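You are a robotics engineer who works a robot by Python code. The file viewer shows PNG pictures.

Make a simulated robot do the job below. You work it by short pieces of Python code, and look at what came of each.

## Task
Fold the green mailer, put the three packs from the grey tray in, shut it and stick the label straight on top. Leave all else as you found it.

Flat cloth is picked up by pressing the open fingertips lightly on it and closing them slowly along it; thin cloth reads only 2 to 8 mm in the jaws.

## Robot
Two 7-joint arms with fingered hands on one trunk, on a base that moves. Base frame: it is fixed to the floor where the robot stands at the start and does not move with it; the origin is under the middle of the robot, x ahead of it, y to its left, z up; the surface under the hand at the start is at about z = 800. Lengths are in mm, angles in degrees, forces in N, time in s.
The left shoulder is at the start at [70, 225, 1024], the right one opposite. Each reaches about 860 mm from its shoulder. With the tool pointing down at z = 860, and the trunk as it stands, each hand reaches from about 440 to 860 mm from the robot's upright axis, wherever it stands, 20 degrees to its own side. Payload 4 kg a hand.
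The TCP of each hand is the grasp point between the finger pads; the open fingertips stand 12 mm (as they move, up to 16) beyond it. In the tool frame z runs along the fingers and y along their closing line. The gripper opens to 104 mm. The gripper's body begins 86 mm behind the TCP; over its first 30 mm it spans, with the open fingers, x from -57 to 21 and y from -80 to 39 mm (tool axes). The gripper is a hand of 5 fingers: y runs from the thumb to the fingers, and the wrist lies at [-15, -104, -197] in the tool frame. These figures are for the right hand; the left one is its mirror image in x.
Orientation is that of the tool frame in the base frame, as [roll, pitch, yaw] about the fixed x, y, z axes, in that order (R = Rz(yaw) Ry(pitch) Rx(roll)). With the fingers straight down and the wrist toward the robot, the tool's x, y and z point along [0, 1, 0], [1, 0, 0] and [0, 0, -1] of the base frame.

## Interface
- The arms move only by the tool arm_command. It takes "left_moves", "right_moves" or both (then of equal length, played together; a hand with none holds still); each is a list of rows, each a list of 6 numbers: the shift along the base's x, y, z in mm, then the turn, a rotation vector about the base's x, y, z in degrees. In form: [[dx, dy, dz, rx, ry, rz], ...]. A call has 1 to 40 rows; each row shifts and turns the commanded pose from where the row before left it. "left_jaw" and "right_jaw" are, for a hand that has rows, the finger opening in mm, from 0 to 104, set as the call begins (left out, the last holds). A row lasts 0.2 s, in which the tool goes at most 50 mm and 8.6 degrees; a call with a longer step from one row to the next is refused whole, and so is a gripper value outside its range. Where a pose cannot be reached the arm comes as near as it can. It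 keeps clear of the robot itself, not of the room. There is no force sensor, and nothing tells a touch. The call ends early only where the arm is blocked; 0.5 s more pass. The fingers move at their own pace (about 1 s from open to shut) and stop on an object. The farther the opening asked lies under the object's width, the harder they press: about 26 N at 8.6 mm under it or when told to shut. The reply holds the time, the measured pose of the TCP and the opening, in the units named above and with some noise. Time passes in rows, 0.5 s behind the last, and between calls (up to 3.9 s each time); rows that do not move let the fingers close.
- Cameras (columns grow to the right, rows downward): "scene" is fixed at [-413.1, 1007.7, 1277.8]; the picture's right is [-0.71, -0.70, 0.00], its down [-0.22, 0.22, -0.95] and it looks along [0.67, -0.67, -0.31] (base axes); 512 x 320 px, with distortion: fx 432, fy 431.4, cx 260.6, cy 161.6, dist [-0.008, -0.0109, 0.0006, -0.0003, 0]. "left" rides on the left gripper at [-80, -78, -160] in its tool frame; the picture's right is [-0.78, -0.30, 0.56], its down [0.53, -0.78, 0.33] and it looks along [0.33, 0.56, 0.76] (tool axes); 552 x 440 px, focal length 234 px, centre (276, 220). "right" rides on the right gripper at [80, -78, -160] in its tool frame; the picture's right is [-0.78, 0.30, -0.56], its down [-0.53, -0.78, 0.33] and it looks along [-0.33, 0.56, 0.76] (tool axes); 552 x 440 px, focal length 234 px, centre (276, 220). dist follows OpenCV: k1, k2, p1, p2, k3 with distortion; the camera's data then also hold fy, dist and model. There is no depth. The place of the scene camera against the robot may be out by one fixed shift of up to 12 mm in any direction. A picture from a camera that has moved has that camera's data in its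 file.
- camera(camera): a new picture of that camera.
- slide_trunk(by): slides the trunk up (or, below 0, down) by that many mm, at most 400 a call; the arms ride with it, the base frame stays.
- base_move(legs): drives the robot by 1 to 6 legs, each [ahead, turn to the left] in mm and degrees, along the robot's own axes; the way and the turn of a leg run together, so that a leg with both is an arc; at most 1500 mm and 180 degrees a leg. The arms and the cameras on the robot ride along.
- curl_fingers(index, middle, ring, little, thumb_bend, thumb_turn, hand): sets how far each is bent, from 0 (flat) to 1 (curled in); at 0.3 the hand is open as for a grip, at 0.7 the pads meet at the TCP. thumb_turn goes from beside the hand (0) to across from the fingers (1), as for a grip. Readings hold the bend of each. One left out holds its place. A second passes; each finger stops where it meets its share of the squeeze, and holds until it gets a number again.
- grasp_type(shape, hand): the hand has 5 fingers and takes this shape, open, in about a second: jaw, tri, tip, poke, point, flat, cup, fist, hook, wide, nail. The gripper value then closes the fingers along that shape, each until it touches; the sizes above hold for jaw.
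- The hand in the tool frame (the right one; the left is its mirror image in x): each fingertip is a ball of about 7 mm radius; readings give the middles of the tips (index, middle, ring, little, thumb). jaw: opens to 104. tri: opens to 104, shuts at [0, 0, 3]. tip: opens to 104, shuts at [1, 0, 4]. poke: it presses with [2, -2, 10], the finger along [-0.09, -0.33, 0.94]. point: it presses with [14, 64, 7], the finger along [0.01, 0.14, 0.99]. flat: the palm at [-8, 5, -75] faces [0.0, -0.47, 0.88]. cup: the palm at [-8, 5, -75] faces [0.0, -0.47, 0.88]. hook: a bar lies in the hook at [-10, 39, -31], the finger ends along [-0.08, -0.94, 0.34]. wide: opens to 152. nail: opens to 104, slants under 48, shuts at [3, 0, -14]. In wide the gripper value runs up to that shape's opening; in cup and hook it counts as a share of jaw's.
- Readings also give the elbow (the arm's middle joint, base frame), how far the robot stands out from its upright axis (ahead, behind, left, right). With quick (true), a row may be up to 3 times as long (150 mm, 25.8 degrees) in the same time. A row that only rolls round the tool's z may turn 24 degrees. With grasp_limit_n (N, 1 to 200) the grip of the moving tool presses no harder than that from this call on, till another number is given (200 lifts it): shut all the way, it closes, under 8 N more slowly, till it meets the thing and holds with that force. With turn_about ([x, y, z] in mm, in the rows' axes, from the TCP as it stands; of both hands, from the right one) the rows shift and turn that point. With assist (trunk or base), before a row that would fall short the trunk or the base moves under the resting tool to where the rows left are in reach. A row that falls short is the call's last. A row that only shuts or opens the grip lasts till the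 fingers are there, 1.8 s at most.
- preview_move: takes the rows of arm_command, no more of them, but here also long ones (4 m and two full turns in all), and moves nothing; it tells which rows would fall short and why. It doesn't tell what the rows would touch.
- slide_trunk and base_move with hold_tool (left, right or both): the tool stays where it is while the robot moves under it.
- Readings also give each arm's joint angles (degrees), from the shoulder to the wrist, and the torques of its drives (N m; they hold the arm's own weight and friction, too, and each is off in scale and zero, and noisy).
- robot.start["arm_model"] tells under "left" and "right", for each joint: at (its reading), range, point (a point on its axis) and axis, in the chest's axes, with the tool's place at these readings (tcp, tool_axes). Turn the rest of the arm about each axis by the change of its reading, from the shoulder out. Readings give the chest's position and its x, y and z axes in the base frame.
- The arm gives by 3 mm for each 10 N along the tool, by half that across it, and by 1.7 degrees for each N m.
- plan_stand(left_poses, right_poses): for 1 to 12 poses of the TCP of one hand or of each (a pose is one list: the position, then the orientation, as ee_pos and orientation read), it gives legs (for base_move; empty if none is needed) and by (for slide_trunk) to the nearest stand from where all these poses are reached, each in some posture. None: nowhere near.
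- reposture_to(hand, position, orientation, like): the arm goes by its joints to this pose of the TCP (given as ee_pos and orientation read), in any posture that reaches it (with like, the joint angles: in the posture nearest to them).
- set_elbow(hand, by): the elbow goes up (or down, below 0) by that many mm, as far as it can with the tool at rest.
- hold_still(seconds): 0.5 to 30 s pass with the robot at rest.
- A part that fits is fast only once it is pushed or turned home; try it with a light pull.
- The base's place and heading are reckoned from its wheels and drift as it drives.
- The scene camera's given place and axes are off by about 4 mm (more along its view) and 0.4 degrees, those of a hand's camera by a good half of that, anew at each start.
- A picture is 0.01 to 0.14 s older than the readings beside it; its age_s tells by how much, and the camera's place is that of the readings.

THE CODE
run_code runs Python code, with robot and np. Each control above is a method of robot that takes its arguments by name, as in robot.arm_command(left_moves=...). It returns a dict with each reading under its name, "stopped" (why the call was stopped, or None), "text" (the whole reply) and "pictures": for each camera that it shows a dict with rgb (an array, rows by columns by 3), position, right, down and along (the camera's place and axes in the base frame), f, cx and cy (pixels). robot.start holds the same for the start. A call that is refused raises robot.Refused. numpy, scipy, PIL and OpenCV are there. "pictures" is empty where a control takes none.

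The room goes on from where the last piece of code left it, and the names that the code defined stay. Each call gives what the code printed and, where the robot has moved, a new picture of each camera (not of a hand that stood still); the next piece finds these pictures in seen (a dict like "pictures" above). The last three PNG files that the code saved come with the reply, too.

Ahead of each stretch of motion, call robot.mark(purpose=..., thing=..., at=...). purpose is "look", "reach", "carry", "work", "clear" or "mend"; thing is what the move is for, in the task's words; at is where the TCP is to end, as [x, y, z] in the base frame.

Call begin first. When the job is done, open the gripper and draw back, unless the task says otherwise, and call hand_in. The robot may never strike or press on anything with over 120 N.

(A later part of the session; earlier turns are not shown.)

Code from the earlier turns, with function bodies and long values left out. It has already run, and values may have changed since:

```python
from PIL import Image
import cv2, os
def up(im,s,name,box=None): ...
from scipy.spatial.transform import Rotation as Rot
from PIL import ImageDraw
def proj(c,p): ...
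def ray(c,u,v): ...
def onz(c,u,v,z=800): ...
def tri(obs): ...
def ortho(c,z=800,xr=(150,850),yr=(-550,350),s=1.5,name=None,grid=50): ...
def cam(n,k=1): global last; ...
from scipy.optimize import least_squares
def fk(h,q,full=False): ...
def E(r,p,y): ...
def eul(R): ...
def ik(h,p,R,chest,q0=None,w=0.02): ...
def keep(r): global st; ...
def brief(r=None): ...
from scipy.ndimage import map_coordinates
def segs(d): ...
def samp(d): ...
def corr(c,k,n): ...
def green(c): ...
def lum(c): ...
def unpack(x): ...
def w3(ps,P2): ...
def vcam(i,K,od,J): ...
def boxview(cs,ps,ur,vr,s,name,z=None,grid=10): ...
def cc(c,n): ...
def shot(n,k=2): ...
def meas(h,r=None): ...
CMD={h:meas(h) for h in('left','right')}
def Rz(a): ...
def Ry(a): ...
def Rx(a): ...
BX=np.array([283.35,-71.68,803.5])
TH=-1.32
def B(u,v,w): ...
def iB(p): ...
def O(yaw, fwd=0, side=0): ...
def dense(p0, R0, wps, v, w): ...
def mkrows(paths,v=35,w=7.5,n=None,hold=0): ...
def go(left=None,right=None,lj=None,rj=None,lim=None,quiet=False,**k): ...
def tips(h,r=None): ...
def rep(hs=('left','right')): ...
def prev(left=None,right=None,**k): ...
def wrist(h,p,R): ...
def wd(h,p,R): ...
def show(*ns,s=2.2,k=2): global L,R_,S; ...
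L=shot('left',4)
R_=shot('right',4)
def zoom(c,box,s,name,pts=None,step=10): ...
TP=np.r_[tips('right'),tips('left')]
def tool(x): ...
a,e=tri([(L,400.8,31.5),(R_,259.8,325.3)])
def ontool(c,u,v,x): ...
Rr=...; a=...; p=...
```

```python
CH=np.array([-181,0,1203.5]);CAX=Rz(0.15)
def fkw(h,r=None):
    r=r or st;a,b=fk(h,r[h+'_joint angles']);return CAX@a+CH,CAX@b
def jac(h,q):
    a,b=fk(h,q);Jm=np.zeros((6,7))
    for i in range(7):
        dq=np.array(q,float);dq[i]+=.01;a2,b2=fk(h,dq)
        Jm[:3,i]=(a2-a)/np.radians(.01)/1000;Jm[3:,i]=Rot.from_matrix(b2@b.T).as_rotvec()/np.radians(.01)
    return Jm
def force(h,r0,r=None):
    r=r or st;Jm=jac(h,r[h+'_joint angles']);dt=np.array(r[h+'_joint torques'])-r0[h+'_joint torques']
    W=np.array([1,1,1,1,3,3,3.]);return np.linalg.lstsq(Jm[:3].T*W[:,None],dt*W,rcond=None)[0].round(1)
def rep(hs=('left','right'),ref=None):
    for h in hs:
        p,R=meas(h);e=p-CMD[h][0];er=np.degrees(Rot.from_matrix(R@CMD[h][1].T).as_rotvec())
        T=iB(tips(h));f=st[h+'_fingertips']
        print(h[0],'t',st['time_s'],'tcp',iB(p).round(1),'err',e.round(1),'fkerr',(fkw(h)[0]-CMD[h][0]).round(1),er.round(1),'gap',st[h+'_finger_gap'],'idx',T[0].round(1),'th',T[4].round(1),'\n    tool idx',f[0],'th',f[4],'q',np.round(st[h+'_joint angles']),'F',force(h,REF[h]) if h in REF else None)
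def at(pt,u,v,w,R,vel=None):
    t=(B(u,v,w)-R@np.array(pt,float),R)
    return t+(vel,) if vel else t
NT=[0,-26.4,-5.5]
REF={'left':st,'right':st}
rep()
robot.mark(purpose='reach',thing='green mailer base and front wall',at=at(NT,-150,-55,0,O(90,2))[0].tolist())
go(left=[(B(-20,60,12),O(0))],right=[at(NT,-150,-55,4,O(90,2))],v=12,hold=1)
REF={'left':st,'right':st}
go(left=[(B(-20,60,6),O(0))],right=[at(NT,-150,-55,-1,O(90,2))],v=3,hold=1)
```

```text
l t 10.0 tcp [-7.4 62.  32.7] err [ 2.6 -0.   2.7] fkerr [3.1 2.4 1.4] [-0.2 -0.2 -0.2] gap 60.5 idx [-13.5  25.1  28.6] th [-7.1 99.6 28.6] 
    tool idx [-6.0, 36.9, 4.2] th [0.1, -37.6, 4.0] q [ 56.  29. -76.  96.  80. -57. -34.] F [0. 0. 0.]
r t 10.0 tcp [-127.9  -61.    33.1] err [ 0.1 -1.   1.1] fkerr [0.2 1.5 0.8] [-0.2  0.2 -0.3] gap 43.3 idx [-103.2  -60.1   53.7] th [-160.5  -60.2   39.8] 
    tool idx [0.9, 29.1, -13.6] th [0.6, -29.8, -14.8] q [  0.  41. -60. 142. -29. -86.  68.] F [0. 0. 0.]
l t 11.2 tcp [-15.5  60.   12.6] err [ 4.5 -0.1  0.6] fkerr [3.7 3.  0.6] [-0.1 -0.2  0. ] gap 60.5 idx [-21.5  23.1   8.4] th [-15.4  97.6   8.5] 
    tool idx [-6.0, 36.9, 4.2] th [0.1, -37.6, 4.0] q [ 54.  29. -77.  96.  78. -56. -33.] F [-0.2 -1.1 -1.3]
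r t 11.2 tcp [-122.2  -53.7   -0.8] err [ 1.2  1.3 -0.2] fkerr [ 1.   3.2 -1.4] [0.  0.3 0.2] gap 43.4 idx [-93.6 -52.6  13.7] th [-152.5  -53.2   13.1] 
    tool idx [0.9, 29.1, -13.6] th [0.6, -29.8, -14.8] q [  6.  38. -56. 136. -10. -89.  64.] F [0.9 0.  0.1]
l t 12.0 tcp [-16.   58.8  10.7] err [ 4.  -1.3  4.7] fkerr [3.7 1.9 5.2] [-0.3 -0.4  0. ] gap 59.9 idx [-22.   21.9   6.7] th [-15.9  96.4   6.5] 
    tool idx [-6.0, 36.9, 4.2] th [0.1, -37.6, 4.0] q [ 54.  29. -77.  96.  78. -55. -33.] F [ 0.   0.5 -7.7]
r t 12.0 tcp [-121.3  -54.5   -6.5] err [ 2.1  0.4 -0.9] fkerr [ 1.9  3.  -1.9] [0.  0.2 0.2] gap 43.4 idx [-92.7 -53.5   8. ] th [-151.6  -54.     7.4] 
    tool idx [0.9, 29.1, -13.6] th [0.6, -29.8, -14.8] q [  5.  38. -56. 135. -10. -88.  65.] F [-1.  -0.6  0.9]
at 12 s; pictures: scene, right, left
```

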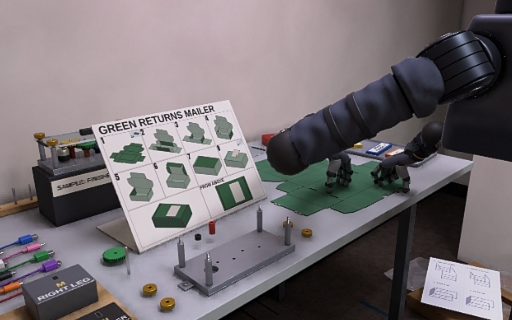

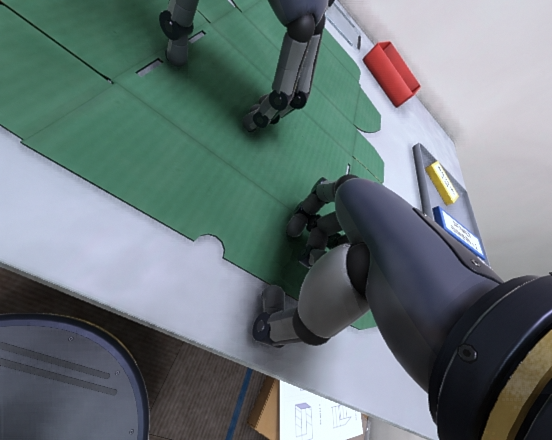

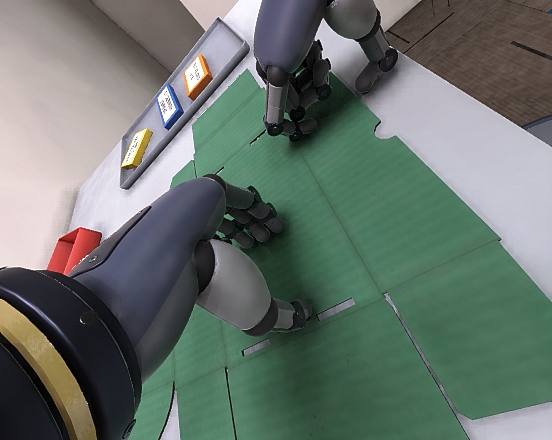

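```python
CMD['left']=(CMD['left'][0]+[3.8,0,0.7],CMD['left'][1]);CMD['right']=(CMD['right'][0]+[1.5,.7,-.5],CMD['right'][1])
REF['right']=st
go(right=[at(NT,-147,-55,-4,O(90,6))],v=2,w=2,hold=1)
L=shot('left',3);R_=shot('right',3)
zoom(L,(255,30,425,150),8,'l.png',tips('right'));zoom(R_,(210,220,340,360),7,'r.png',tips('right'))
```

```text
r t 13.1 tcp [-120.5  -55.4   -6.6] err [-0.3 -0.4  0.1] fkerr [ 0.5  1.7 -0.6] [0.  0.3 0.1] gap 43.4 idx [-92.9 -54.5   9.8] th [-151.6  -54.9    5.2] 
    tool idx [0.9, 29.1, -13.6] th [0.6, -29.8, -14.8] q [  4.  39. -57. 135. -16. -85.  66.] F [0.1 0.2 0.1]
at 13 s; pictures: scene, right, l.png, r.png
```

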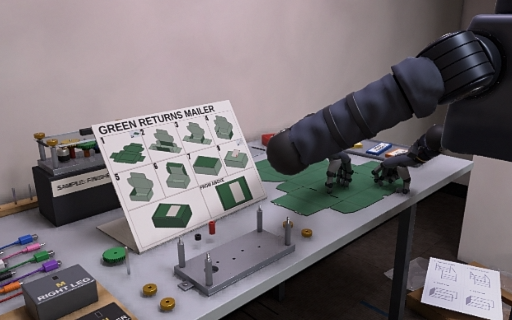

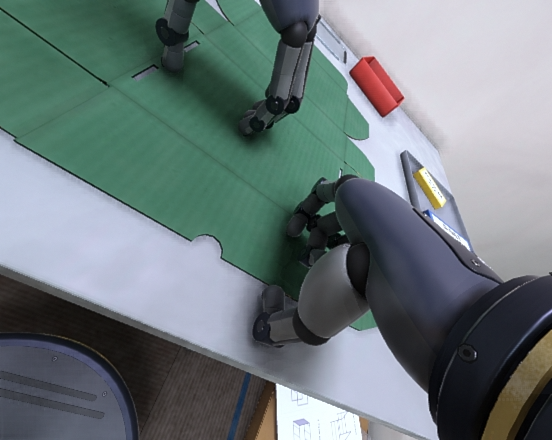

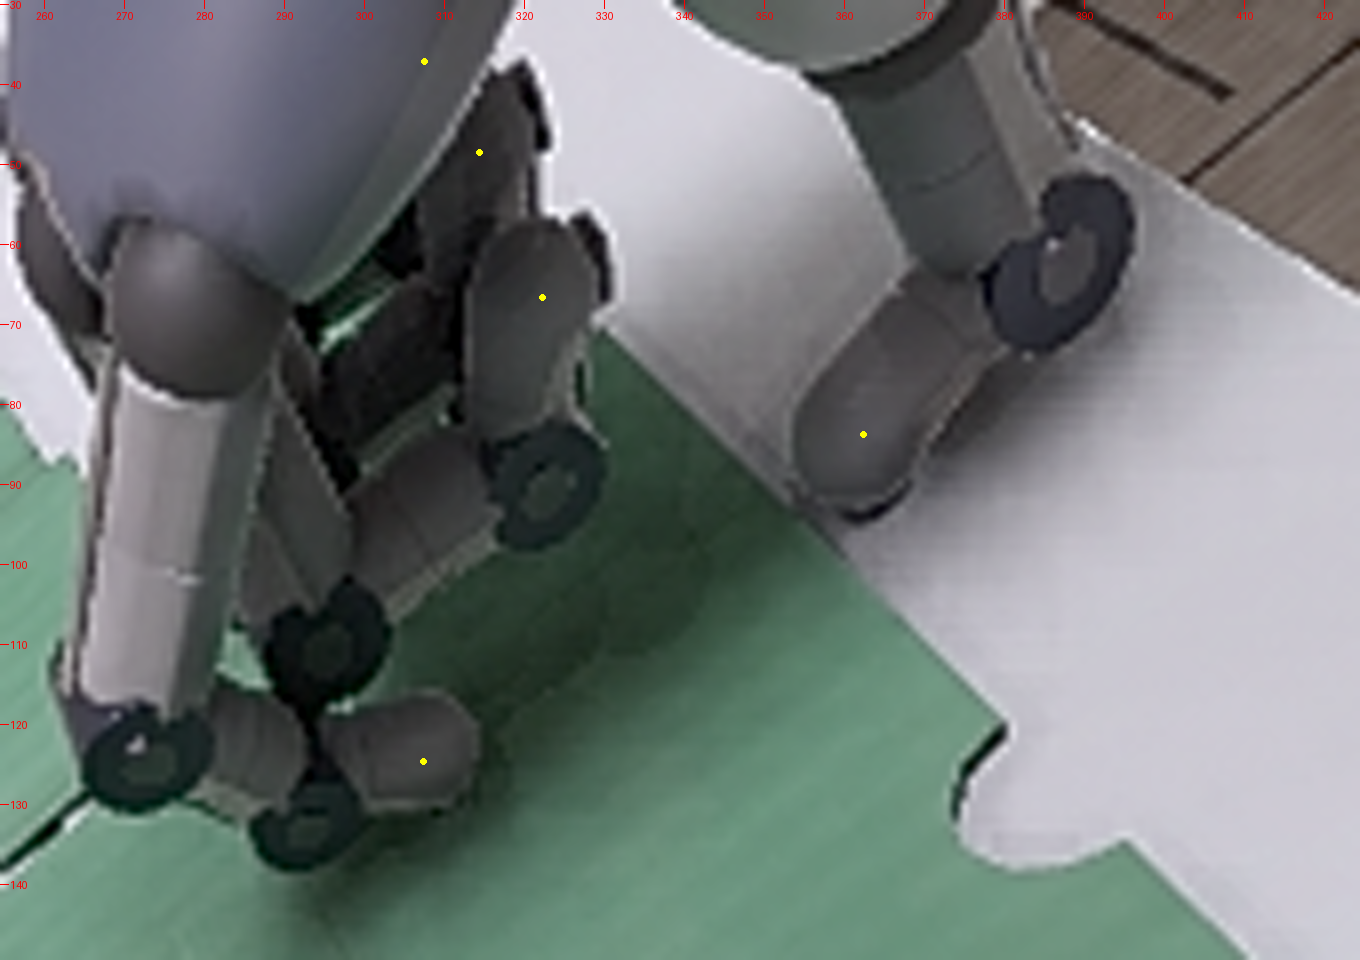

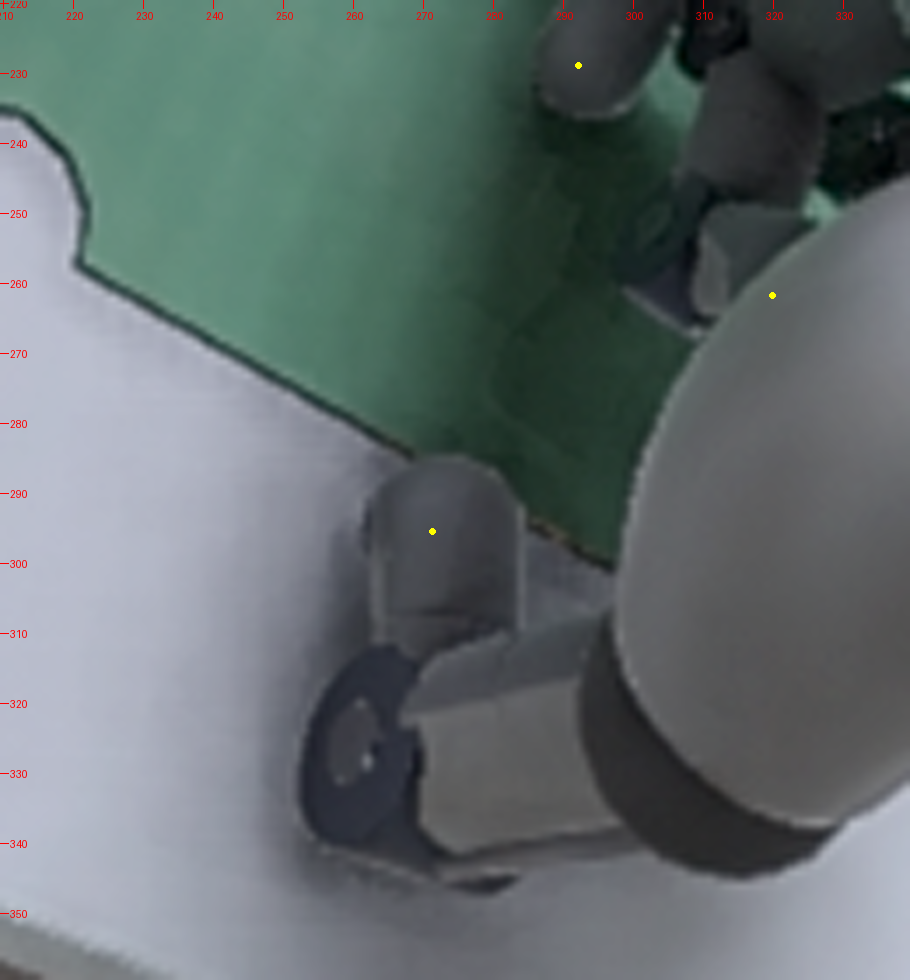

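```python
robot.mark(purpose='work',thing='green mailer front wall',at=at(NT,-139,-55,-4.7,O(90,6))[0].tolist())
go(right=[at(NT,-145,-55,-4.8,O(90,6)),at(NT,-139,-55,-4.8,O(90,6))],v=2,w=2,hold=1)
rep(['left'])
L=shot('left',3);R_=shot('right',3)
zoom(L,(255,30,425,150),8,'l.png',tips('right'));zoom(R_,(180,220,340,360),7,'r.png',tips('right'))
```

```text
r t 14.8 tcp [-111.7  -54.8   -6.5] err [0.5 0.2 1. ] fkerr [ 0.4  1.8 -0. ] [0.  0.4 0.2] gap 44.3 idx [-84.1 -53.8   9.9] th [-142.8  -54.3    5.3] 
    tool idx [0.9, 29.1, -13.6] th [0.6, -29.8, -14.8] q [  4.  38. -57. 134. -15. -85.  66.] F [ 4.4  1.6 -0.3]
l t 14.8 tcp [-15.7  58.8  10.8] err [ 0.5 -1.3  4.1] fkerr [0.2 1.6 4.8] [-0.3 -0.5  0.2] gap 59.8 idx [-21.5  22.1   7.4] th [-15.4  97.2   7.3] 
    tool idx [-6.0, 36.7, 3.5] th [0.4, -38.4, 3.3] q [ 54.  29. -77.  96.  78. -55. -33.] F [-0.9  0.4 -7.6]
at 15 s; pictures: scene, right, l.png, r.png
```

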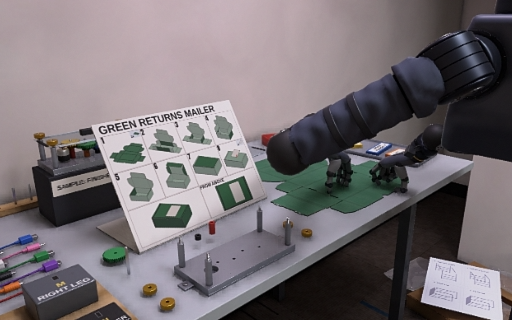

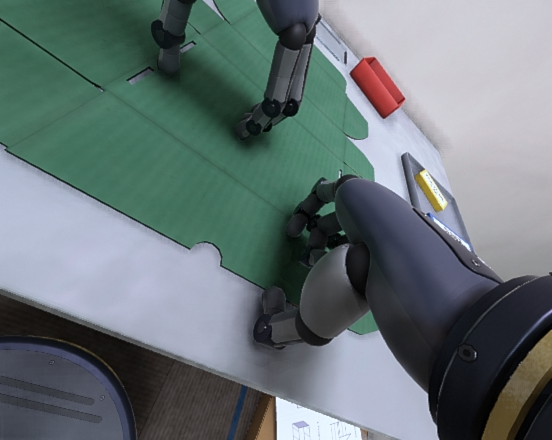

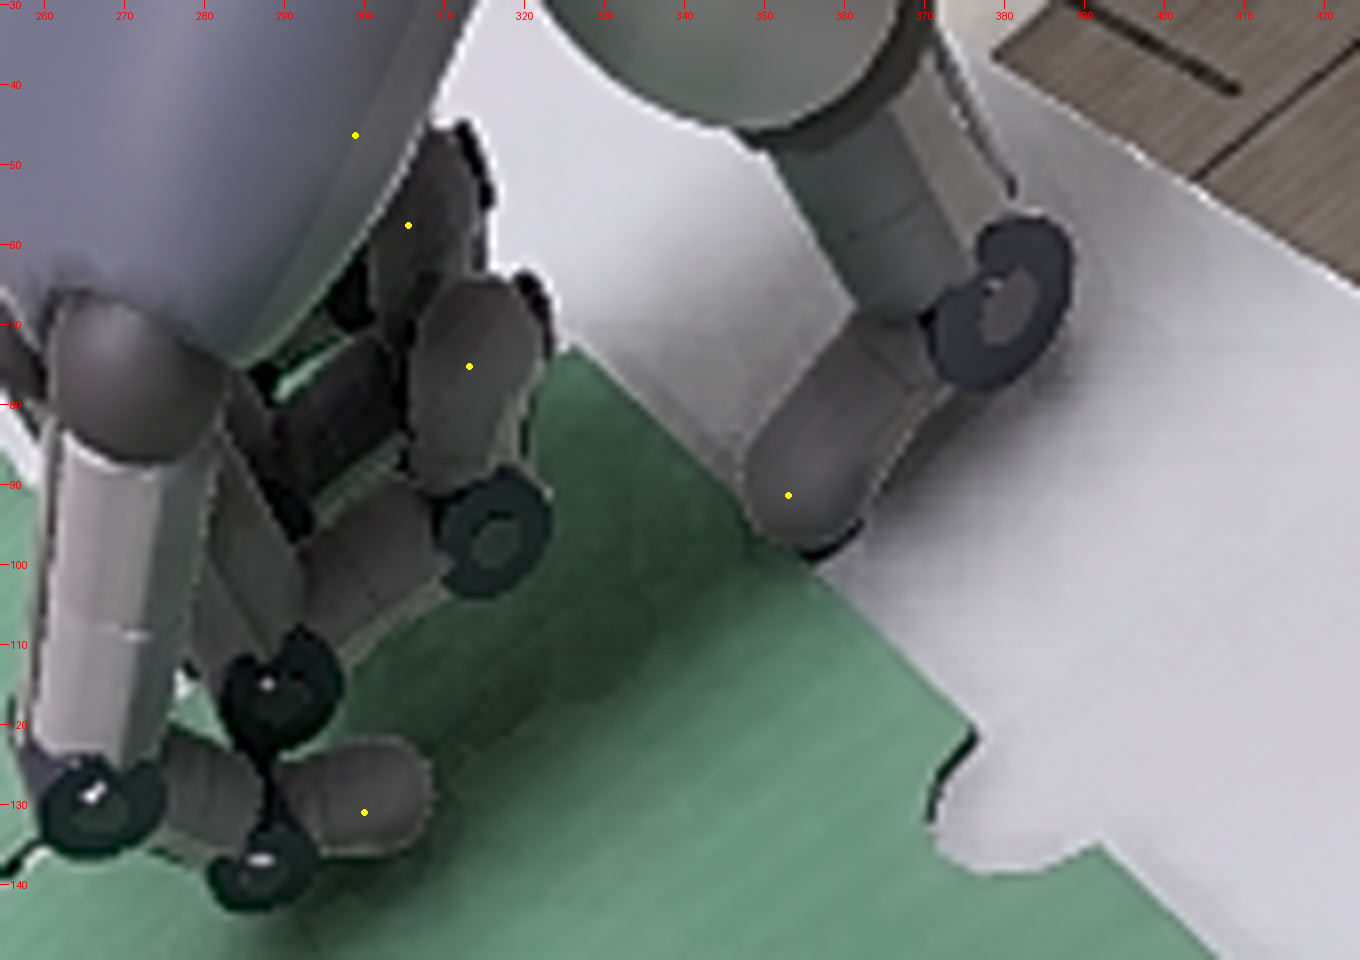

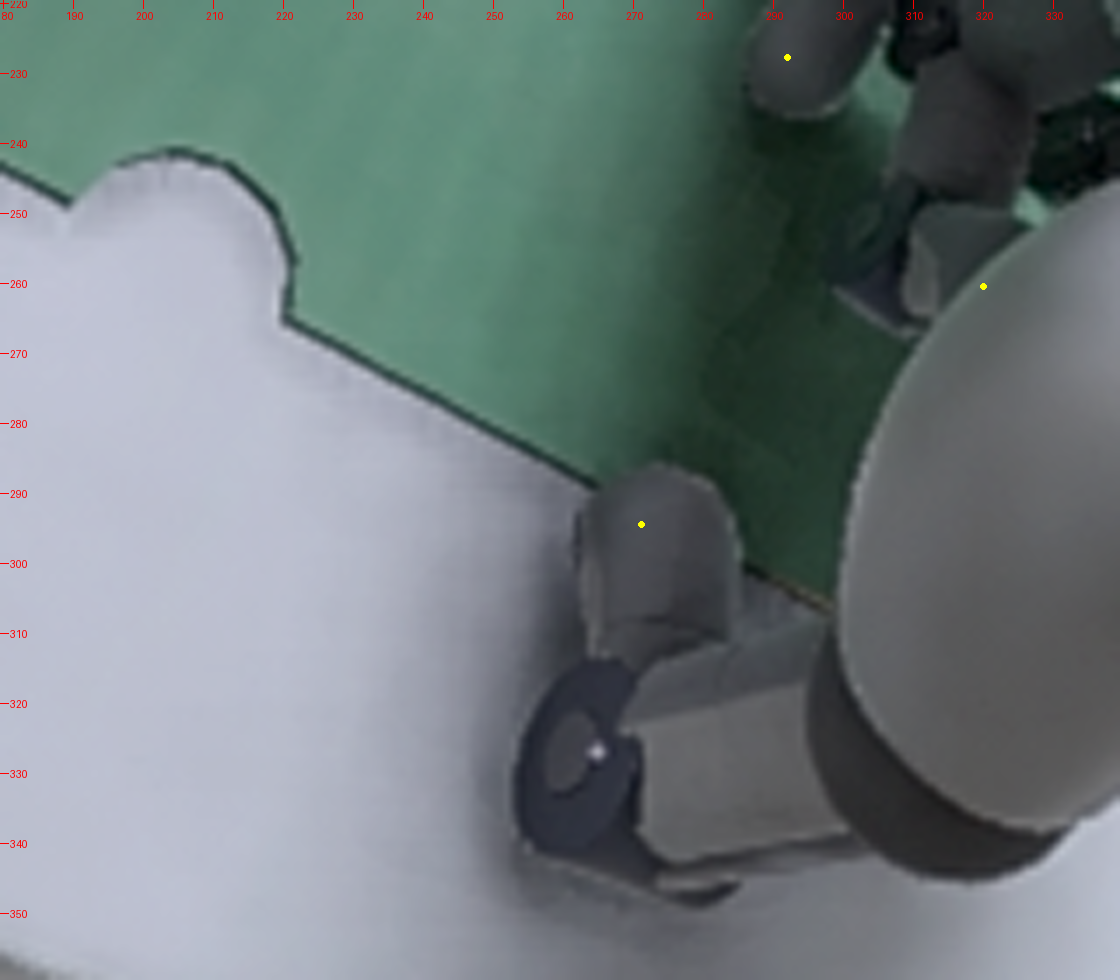

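```python
def arcF(r,a):return -71.5-r*np.cos(np.radians(a)),-3+r*np.sin(np.radians(a))
wps=[]
for a in (0,4,8,12,16):
    u,w=arcF(67,a);wps.append(at(NT,u,-55,w,O(90,6)))
go(right=wps,v=4,w=2,hold=1)
L=shot('left',3);R_=shot('right',3)
zoom(L,(255,0,425,150),8,'l.png',tips('right'));zoom(R_,(180,220,340,360),7,'r.png',tips('right'))
```

```text
r t 16.5 tcp [-108.4  -55.4   13.4] err [ 0.7 -0.4  0.6] fkerr [0.6 2.3 0.4] [0.  0.3 0.1] gap 44.1 idx [-80.8 -54.5  29.8] th [-139.   -53.8   24.5] 
    tool idx [0.9, 29.1, -13.6] th [1.7, -29.3, -14.1] q [  6.  38. -55. 137. -13. -88.  64.] F [ 0.7  0.2 -0.4]
at 17 s; pictures: scene, right, l.png, r.png
```

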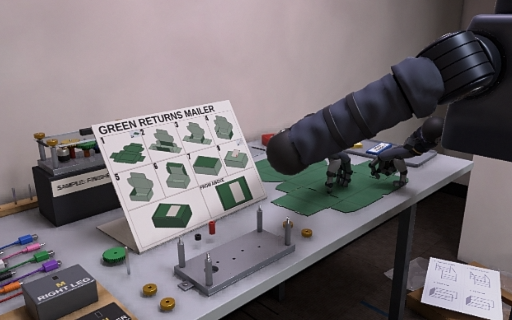

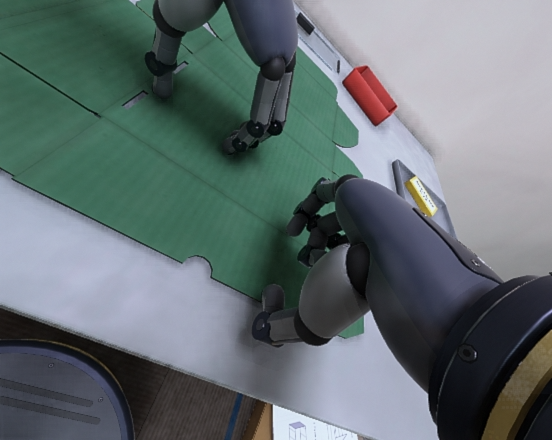

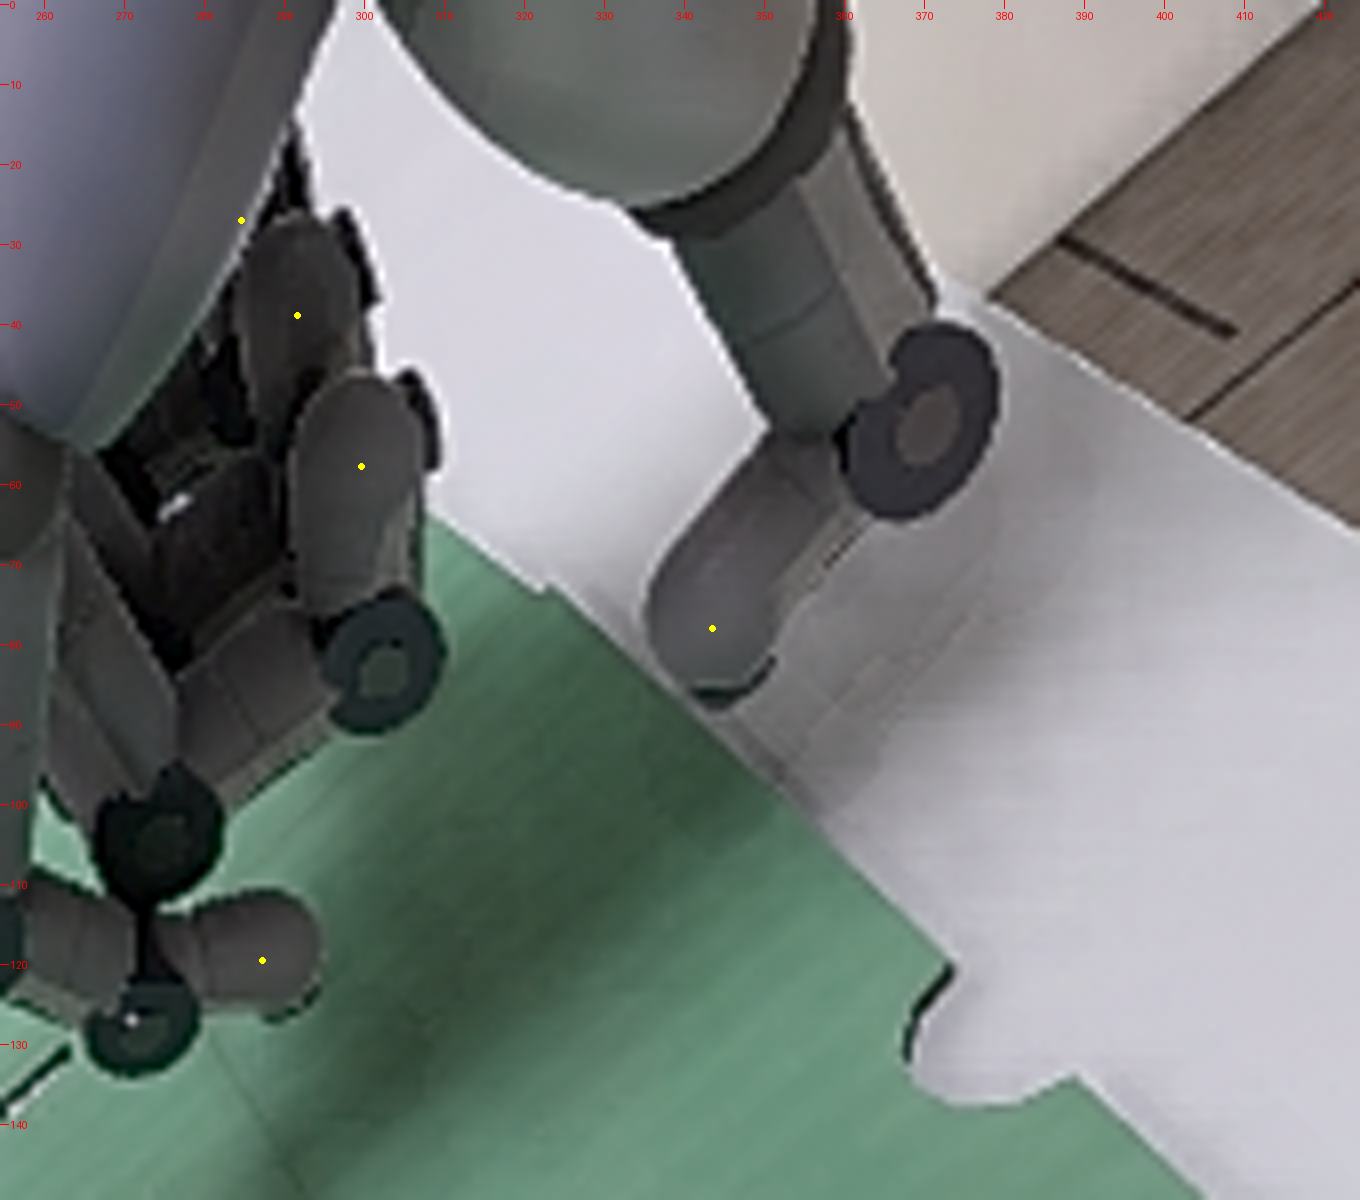

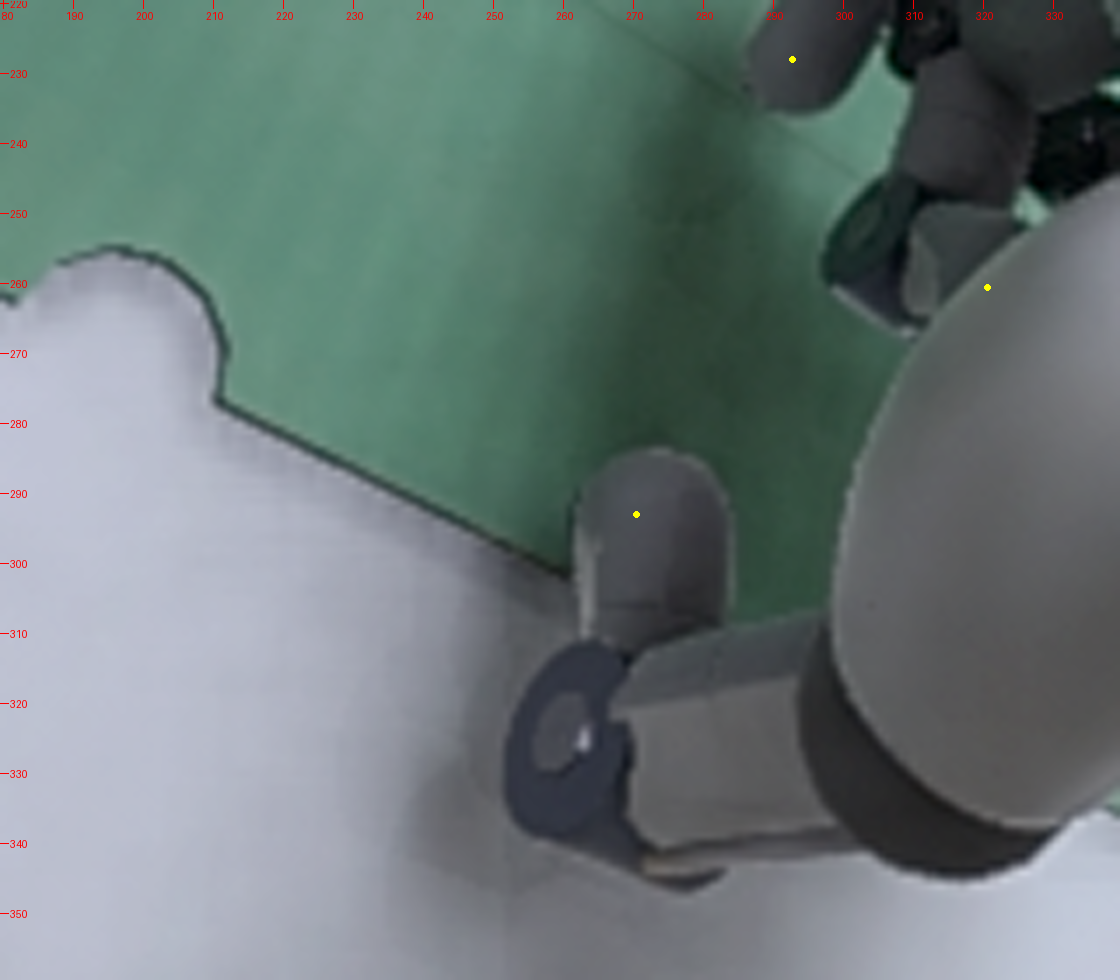

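```python
PAN={}
def addp(n,par,hp,ax,poly):PAN[n]=dict(par=par,hp=np.array([*hp,-1.]),ax=np.array([*ax,0.]),poly=np.array([[*q,0.] for q in poly]))
addp('base',None,(0,0),(1,0),[(-71.5,-113.3),(71.5,-113.3),(71.5,113.3),(-71.5,113.3)])
addp('F','base',(-71.5,0),(0,1),[(-71.5,110),(-143,110),(-143,11),(-136,9),(-132.5,0),(-136,-9),(-143,-11),(-143,-110),(-71.5,-110)])
addp('K','base',(71.5,0),(0,-1),[(71.5,-110),(143,-110),(143,110),(71.5,110)])
addp('lid','K',(143,0),(0,-1),[(143,-102),(283.7,-102),(283.7,102),(143,102)])
addp('tuck','lid',(283.7,0),(0,-1),[(283.7,-97.8),(328,-97.8),(342,-92),(348.6,-78),(348.6,78),(342,92),(328,97.8),(283.7,97.8)])
for s,t in((1,'L'),(-1,'R')):
    m=lambda P_:[(a,b*s) for a,b in P_]
    ear=[(75,110),(75,173),(79,177.6),(125.2,177.6),(138.5,151),(141,110)]
    addp('eK'+t,'K',(0,110*s),(s,0),m(ear));addp('eF'+t,'F',(0,110*s),(s,0),m([(-a,b) for a,b in ear]))
    addp('fl'+t,'lid',(0,102*s),(s,0),m([(146,102),(148,113),(158,131),(175,146),(205,164.4),(255,164.4),(277,102)]))
    addp('o'+t,'base',(0,113.3*s),(s,0),m([(-73,113.3),(-73,185),(73,185),(73,113.3)]))
    addp('s'+t,'o'+t,(0,185*s),(s,0),m([(-69,185),(-69,191.7),(69,191.7),(69,185)]))
    addp('i'+t,'s'+t,(0,191.7*s),(s,0),m([(-69,191.7),(-66.3,260.7),(-51,260.7),(-49,264),(-27,264),(-25,260.7),(25,260.7),(27,264),(49,264),(51,260.7),(66.3,260.7),(69,191.7)]))
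SLOTS=[np.array([(a*23,b*104.5,0),(a*53,b*104.5,0),(a*53,b*109.3,0),(a*23,b*109.3,0)],float) for a in(1,-1) for b in(1,-1)]
A={n:0. for n in PAN if n!='base'};A.update(x=283.35,y=-71.68,z=803.5,th=-1.32,rx=0.,ry=0.)
def xf(A):
    T={'base':(Rz(A['th'])@Ry(A['ry'])@Rx(A['rx']),np.array([A['x'],A['y'],A['z']]))}
    for n,p in PAN.items():
        if n=='base':continue
        R0,t0=T[p['par']];Rh=Rot.from_rotvec(p['ax']*np.radians(A[n])).as_matrix()
        T[n]=(R0@Rh,t0+R0@(p['hp']-Rh@p['hp']))
    return T
def PW(n,q,A_=None):
    R,t=xf(A_ or A)[n];q=np.array(q,float)
    if q.shape[-1]==2:q=np.concatenate([q,np.zeros(q.shape[:-1]+(1,))],-1)
    return q@R.T+t
def polys():return [(n,p['poly']) for n,p in PAN.items()]+[('base',s) for s in SLOTS]
def over(c,name,s=2.4,box=None,A_=None,gam=.75,pts=None,lines=True):
    T=xf(A_ or A);a=c['rgb'];box=box or(0,0,a.shape[1],a.shape[0]);a=a[box[1]:box[3],box[0]:box[2]]
    a=(255*(a/255.)**gam).astype('uint8')
    I=Image.fromarray(cv2.resize(np.ascontiguousarray(a),None,fx=s,fy=s,interpolation=cv2.INTER_CUBIC));Dr=ImageDraw.Draw(I,'RGBA')
    if lines:
      for n,P_ in polys():
        R,t=T[n];W=P_@R.T+t
        for i in range(len(W)):
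            seg=np.linspace(W[i-1],W[i],max(2,int(np.linalg.norm(W[i]-W[i-1])/4)));uv=(proj(c,seg)-box[:2]+.5)*s
            for q in uv:
                if np.isfinite(q[0]) and abs(q).max()<5000:Dr.ellipse([q[0]-1,q[1]-1,q[0]+1,q[1]+1],fill=(255,0,255,230))
    stp=20 if s>3.5 else 50
    for u in range(int(np.ceil(box[0]/stp))*stp,box[2],stp):
        x=(u-box[0]+.5)*s;Dr.line([x,0,x,8],fill=(255,0,0));Dr.text((x-8,10),str(u),fill=(255,0,0))
    for v in range(int(np.ceil(box[1]/stp))*stp,box[3],stp):
        y=(v-box[1]+.5)*s;Dr.line([0,y,8,y],fill=(255,0,0));Dr.text((10,y-5),str(v),fill=(255,0,0))
    if pts is not None:
        for p in proj(c,np.array(pts)):
            if np.isfinite(p[0]):x,y=(p-box[:2]+.5)*s;Dr.ellipse([x-3,y-3,x+3,y+3],fill=(255,255,0))
    I.save(name)
ES=[]
for n,P_ in polys():
    cen=P_.mean(0)
    for i in range(len(P_)):
        a,b=P_[i-1],P_[i];l=np.linalg.norm(b-a)
        if l<10:continue
        for f in (np.arange(int(l/6))+.5)/int(l/6):ES.append((n,a+f*(b-a),(b-a)/l))
ESn=np.array([e[0] for e in ES]);ESp=np.array([e[1] for e in ES]);ESt=np.array([e[2] for e in ES])
def esw(A_):
    T=xf(A_);W=np.zeros_like(ESp);Tt=W.copy()
    for n in PAN:
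        k=ESn==n;R,t=T[n];W[k]=ESp[k]@R.T+t;Tt[k]=ESt[k]@R.T
    return W,Tt,T
def visible(c,W,T):
    vis=np.ones(len(W),bool);o=c['position']
    for n,p in PAN.items():
        R,t=T[n];ol=(o-t)@R;wl=(W-t)@R;den=wl[:,2]-ol[2];f=-ol[2]/np.where(abs(den)<1e-9,1e-9,den)
        q=ol+(wl-ol)*f[:,None];L_=np.linalg.norm(wl-ol,axis=1)
        cand=np.where((f>0)&((1-f)*L_>2.5)&(ESn!=n))[0];cont=p['poly'][:,:2].astype('float32')
        for j in cand:
            if cv2.pointPolygonTest(cont,(float(q[j,0]),float(q[j,1])),False)>0:vis[j]=False
    return vis
def fit(cs,free,rngs=(10,6,4,3),only=None,pts=(),inner=False,setbox=True):
    global BX,TH
    free=free.split() if isinstance(free,str) else free
    x0=np.array([A[k] for k in free],float);x=x0.copy()
    for rng in rngs:
        A_={**A,**dict(zip(free,x))};W,Tt,T=esw(A_);obs=[]
        for c in cs:
            im=c['rgb'].astype(float);G=(im[...,1]-.5*(im[...,0]+im[...,2]))/(im.mean(-1)+8);Lm=im.mean(-1)
            a=proj(c,W);tn=proj(c,W+Tt)-a;n=tn[:,::-1]*[1,-1];n/=np.linalg.norm(n,axis=1)[:,None]+1e-9
            vis=visible(c,W,T);ts=np.arange(-rng-2,rng+2.01,.5);o=[]
            for j in np.where(vis&np.isfinite(a[:,0]))[0]:
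                if only and ESn[j] not in only:continue
                if not(5<a[j,0]<G.shape[1]-5 and 5<a[j,1]<G.shape[0]-5):continue
                q=a[j]+ts[:,None]*n[j];g=map_coordinates(G,[q[:,1],q[:,0]],order=1,mode='nearest');l=map_coordinates(Lm,[q[:,1],q[:,0]],order=1,mode='nearest')
                dl=np.abs(l[2:]-l[:-2]);k=np.argmax(dl[3:-3]/(1+(ts[4:-4]/rng)**2))+4
                g1,g2,l1,l2=g[k-4],g[k+4],l[k-4],l[k+4]
                sil=(g1>.15 and g2<.1 and l2>l1+25 and l2>100)or(g2>.15 and g1<.1 and l1>l2+25 and l1>100)
                if sil or(inner and g1>.15 and g2>.15 and abs(l1-l2)>10):
                    w=dl[k-2:k+1];o.append((j,*(a[j]+(ts[k-1:k+2]@w/w.sum())*n[j]),*n[j]))
            obs.append(np.array(o).reshape(-1,5))
        def res(x):
            A_={**A,**dict(zip(free,x))};W=esw(A_)[0];r=[]
            for c,o in zip(cs,obs):r.append(((proj(c,W[o[:,0].astype(int)])-o[:,1:3])*o[:,3:5]).sum(1))
            for c,u,v,n,q in pts:r.append((proj(c,PW(n,q,A_))-[u,v])*3)
            return np.nan_to_num(np.concatenate(r+[(x-x0)/30]))
        s=least_squares(res,x,loss='cauchy' if len(cs) else 'linear',f_scale=1.2);x=s.x
    A.update(zip(free,[float(v) for v in x]))
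    sd=np.sqrt(np.diag(np.linalg.inv(s.jac.T@s.jac+1e-6*np.eye(len(x)))))
    print('fit',{k:(round(A[k],1),round(float(e),1)) for k,e in zip(free,sd)},[len(o) for o in obs],'med',np.median(abs(s.fun)).round(2))
    if setbox:BX=np.array([A['x'],A['y'],803.5]);TH=A['th']
fit([L,R_],'x y th F')
over(L,'l.png');over(R_,'r.png')
```

```text
fit {'x': (286.3, 0.1), 'y': (-72.0, 0.2), 'th': (0.1, 0.1), 'F': (-1.0, 0.2)} [105, 117] med 0.52
at 17 s; pictures: l.png, r.png
```

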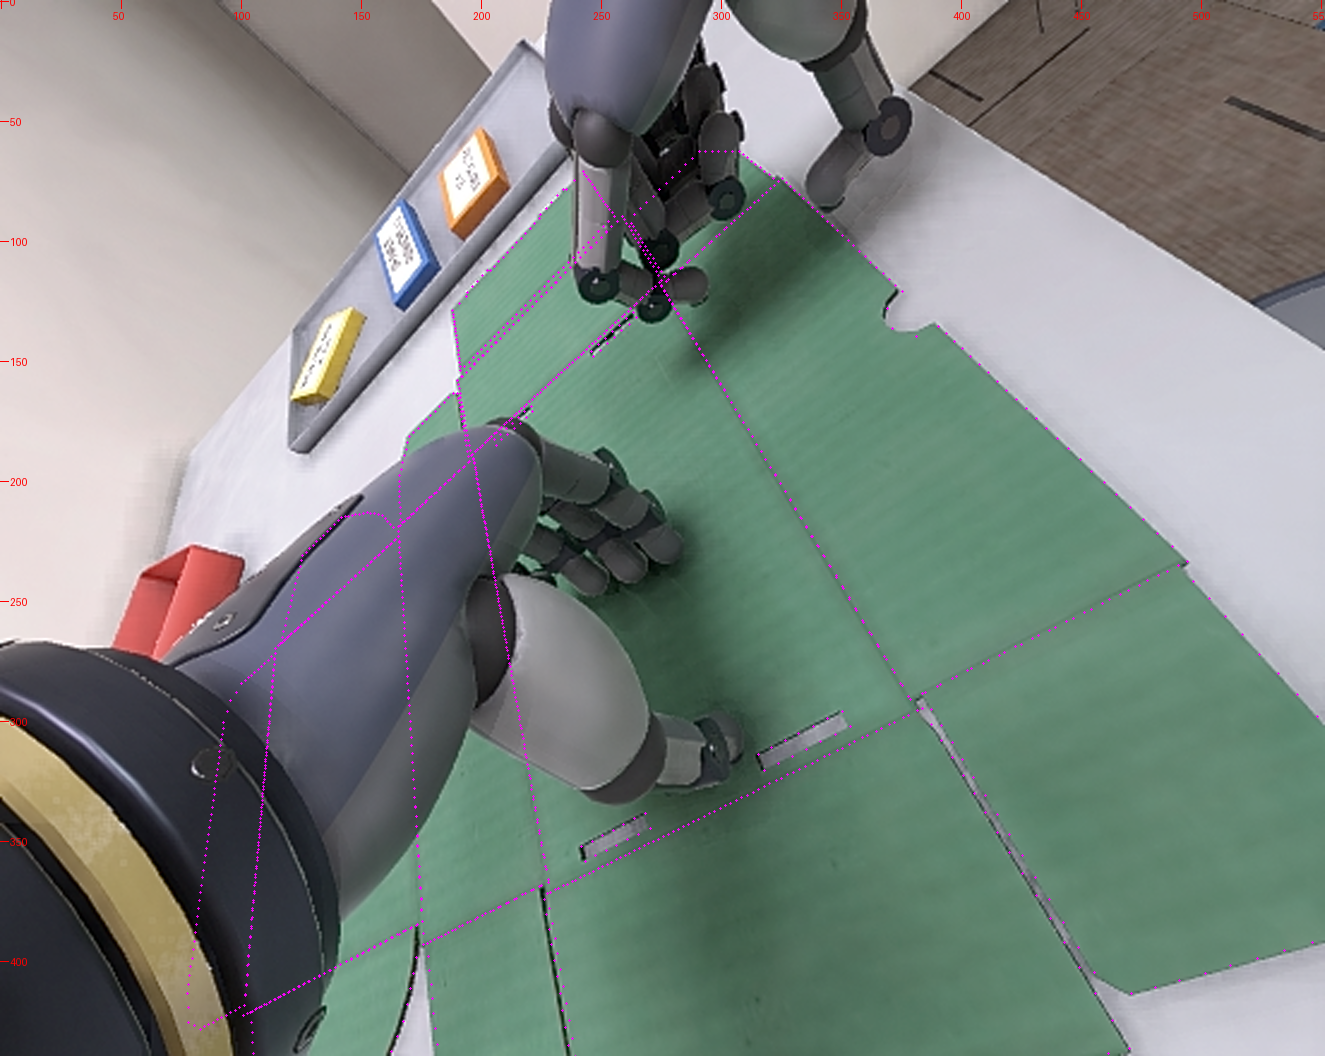

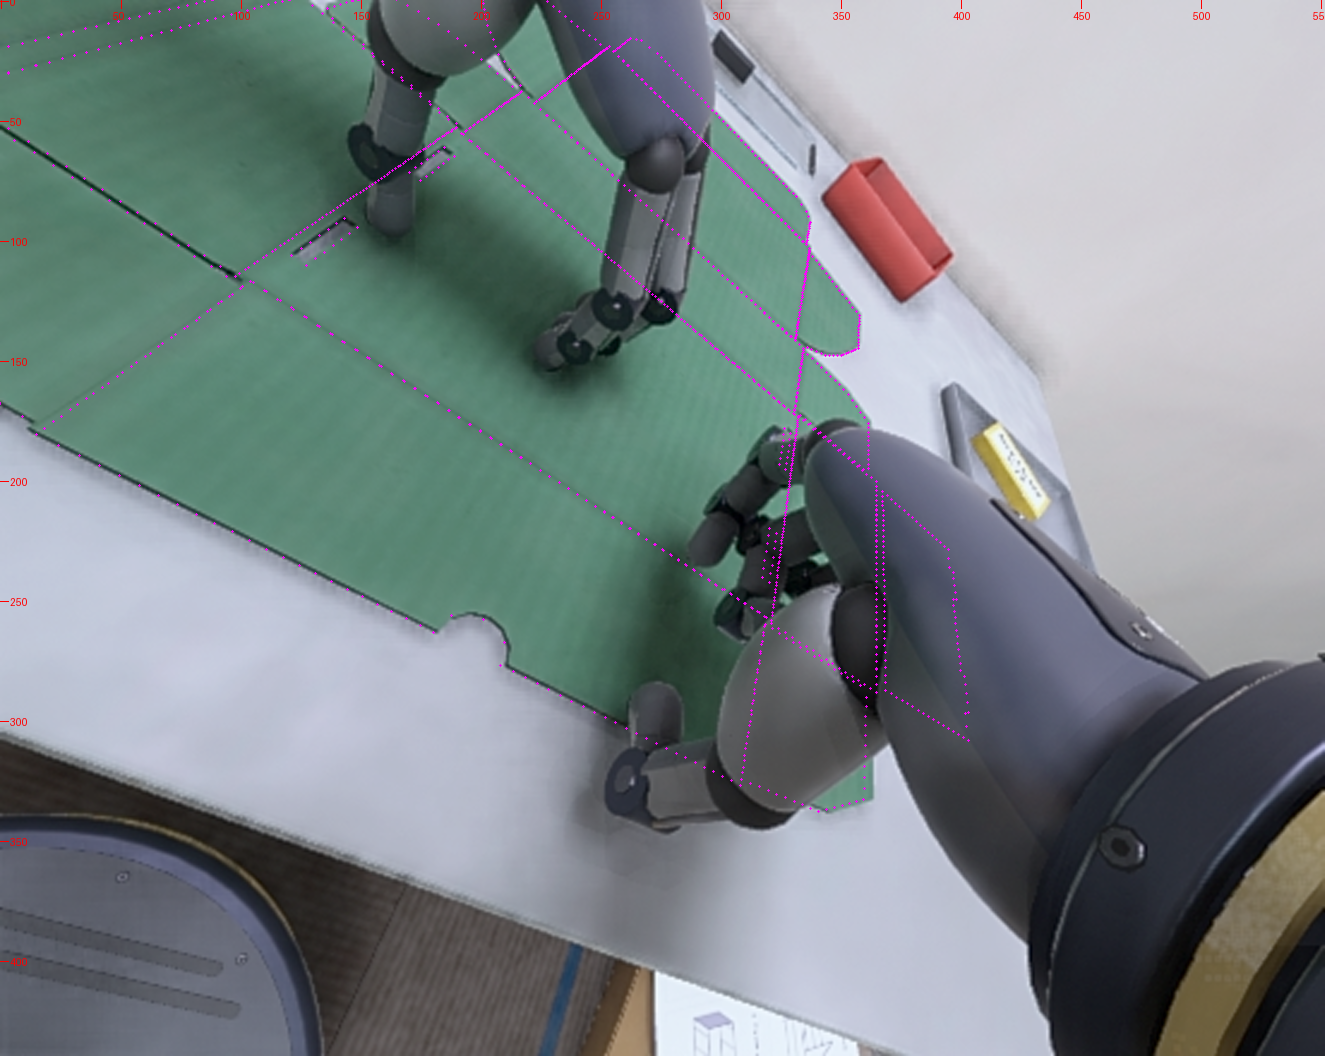

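```python
for uv in [(0,737/2.4),(200/2.4,808/2.4),(500/2.4,917/2.4),(830/2.4,1040/2.4)]:print(onz(R_,*uv,801).round(1))
for uv in [(920/2.4,98/2.4),(1100/2.4,210/2.4),(1320/2.4,345/2.4)]:print(onz(L,*uv,801).round(1))
ortho(R_,z=801,xr=(40,200),yr=(-220,120),s=4,name='r.png',grid=20)
```

```text
[ 87.6  -0.1 801. ]
[ 86.9 -37.  801. ]
[  85.1 -111.   801. ]
[  81.1 -236.6  801. ]
[  88.1 -160.1  801. ]
[ 90. -61. 801.]
[ 91.    9.1 801. ]
at 17 s; pictures: r.png
```

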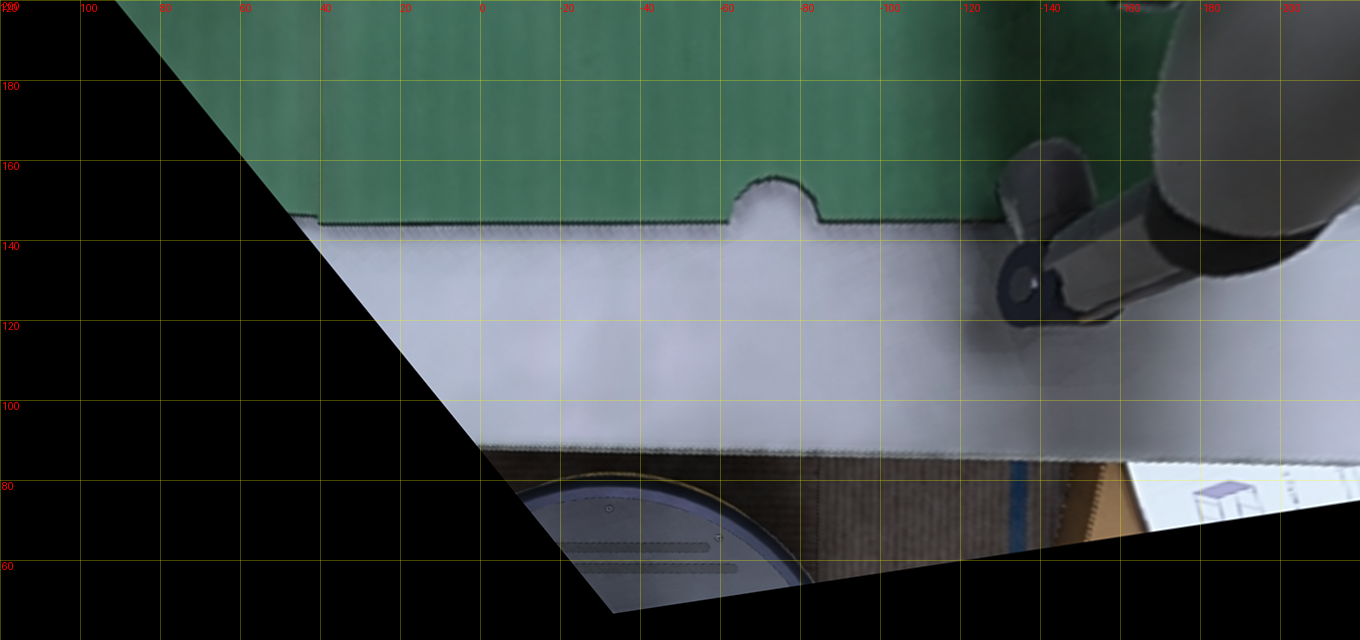

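```python
def rebase(r0,r):
    global CH,CAX
    a=np.array(r0['robot x, y, heading']);b=np.array(r['robot x, y, heading'])
    dR=Rz(b[2]-a[2])
    f=lambda p:dR@(p-[a[0],a[1],0])+[b[0],b[1],0]
    for h in CMD:CMD[h]=(f(CMD[h][0]),dR@CMD[h][1])
    CH=f(CH);CAX=dR@CAX
robot.mark(purpose='carry',thing='green mailer',at=(CMD['left'][0]+[-157,0,0]).tolist())
r0=st;keep(robot.base_move(legs=[[-157,0]]));rebase(r0,st);print(st['stopped'],st['robot x, y, heading'],st['chest position'])
A['x']-=157;A['F']=0
L=shot('left',2);R_=shot('right',2)
fit([L,R_],'x y th');rep()
over(L,'l.png',2);over(R_,'r.png',2)
```

```text
None [-341.3, -3.3, -0.2] [-340.5, -1.1, 1203.6]
fit {'x': (178.9, 0.8), 'y': (-64.4, 0.7), 'th': (-6.4, 0.2)} [51, 36] med 0.92
l t 18.5 tcp [-75.8  43.7   6.9] err [-0.3  5.6  0.2] fkerr [-1.3  2.5  1.5] [-0.2 -0.4  0.2] gap 59.9 idx [-79.4   6.5   3.2] th [-78.8  81.3   4.3] 
    tool idx [-6.9, 36.7, 3.8] th [0.3, -37.7, 2.5] q [ 54.  29. -77.  96.  78. -55. -34.] F [ 1.5  0.9 -3.6]
r t 18.5 tcp [-157.9  -78.6   13.1] err [0.5 5.7 0.3] fkerr [0.6 2.7 0.2] [-0.  -0.1  0.3] gap 44.1 idx [-130.6  -75.2   29.7] th [-188.6  -79.6   24. ] 
    tool idx [0.9, 29.1, -13.6] th [1.7, -29.3, -14.1] q [  6.  38. -56. 137. -13. -88.  64.] F [ 1.2  1.  -0.3]
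at 19 s; pictures: scene, right, left, l.png, r.png
```

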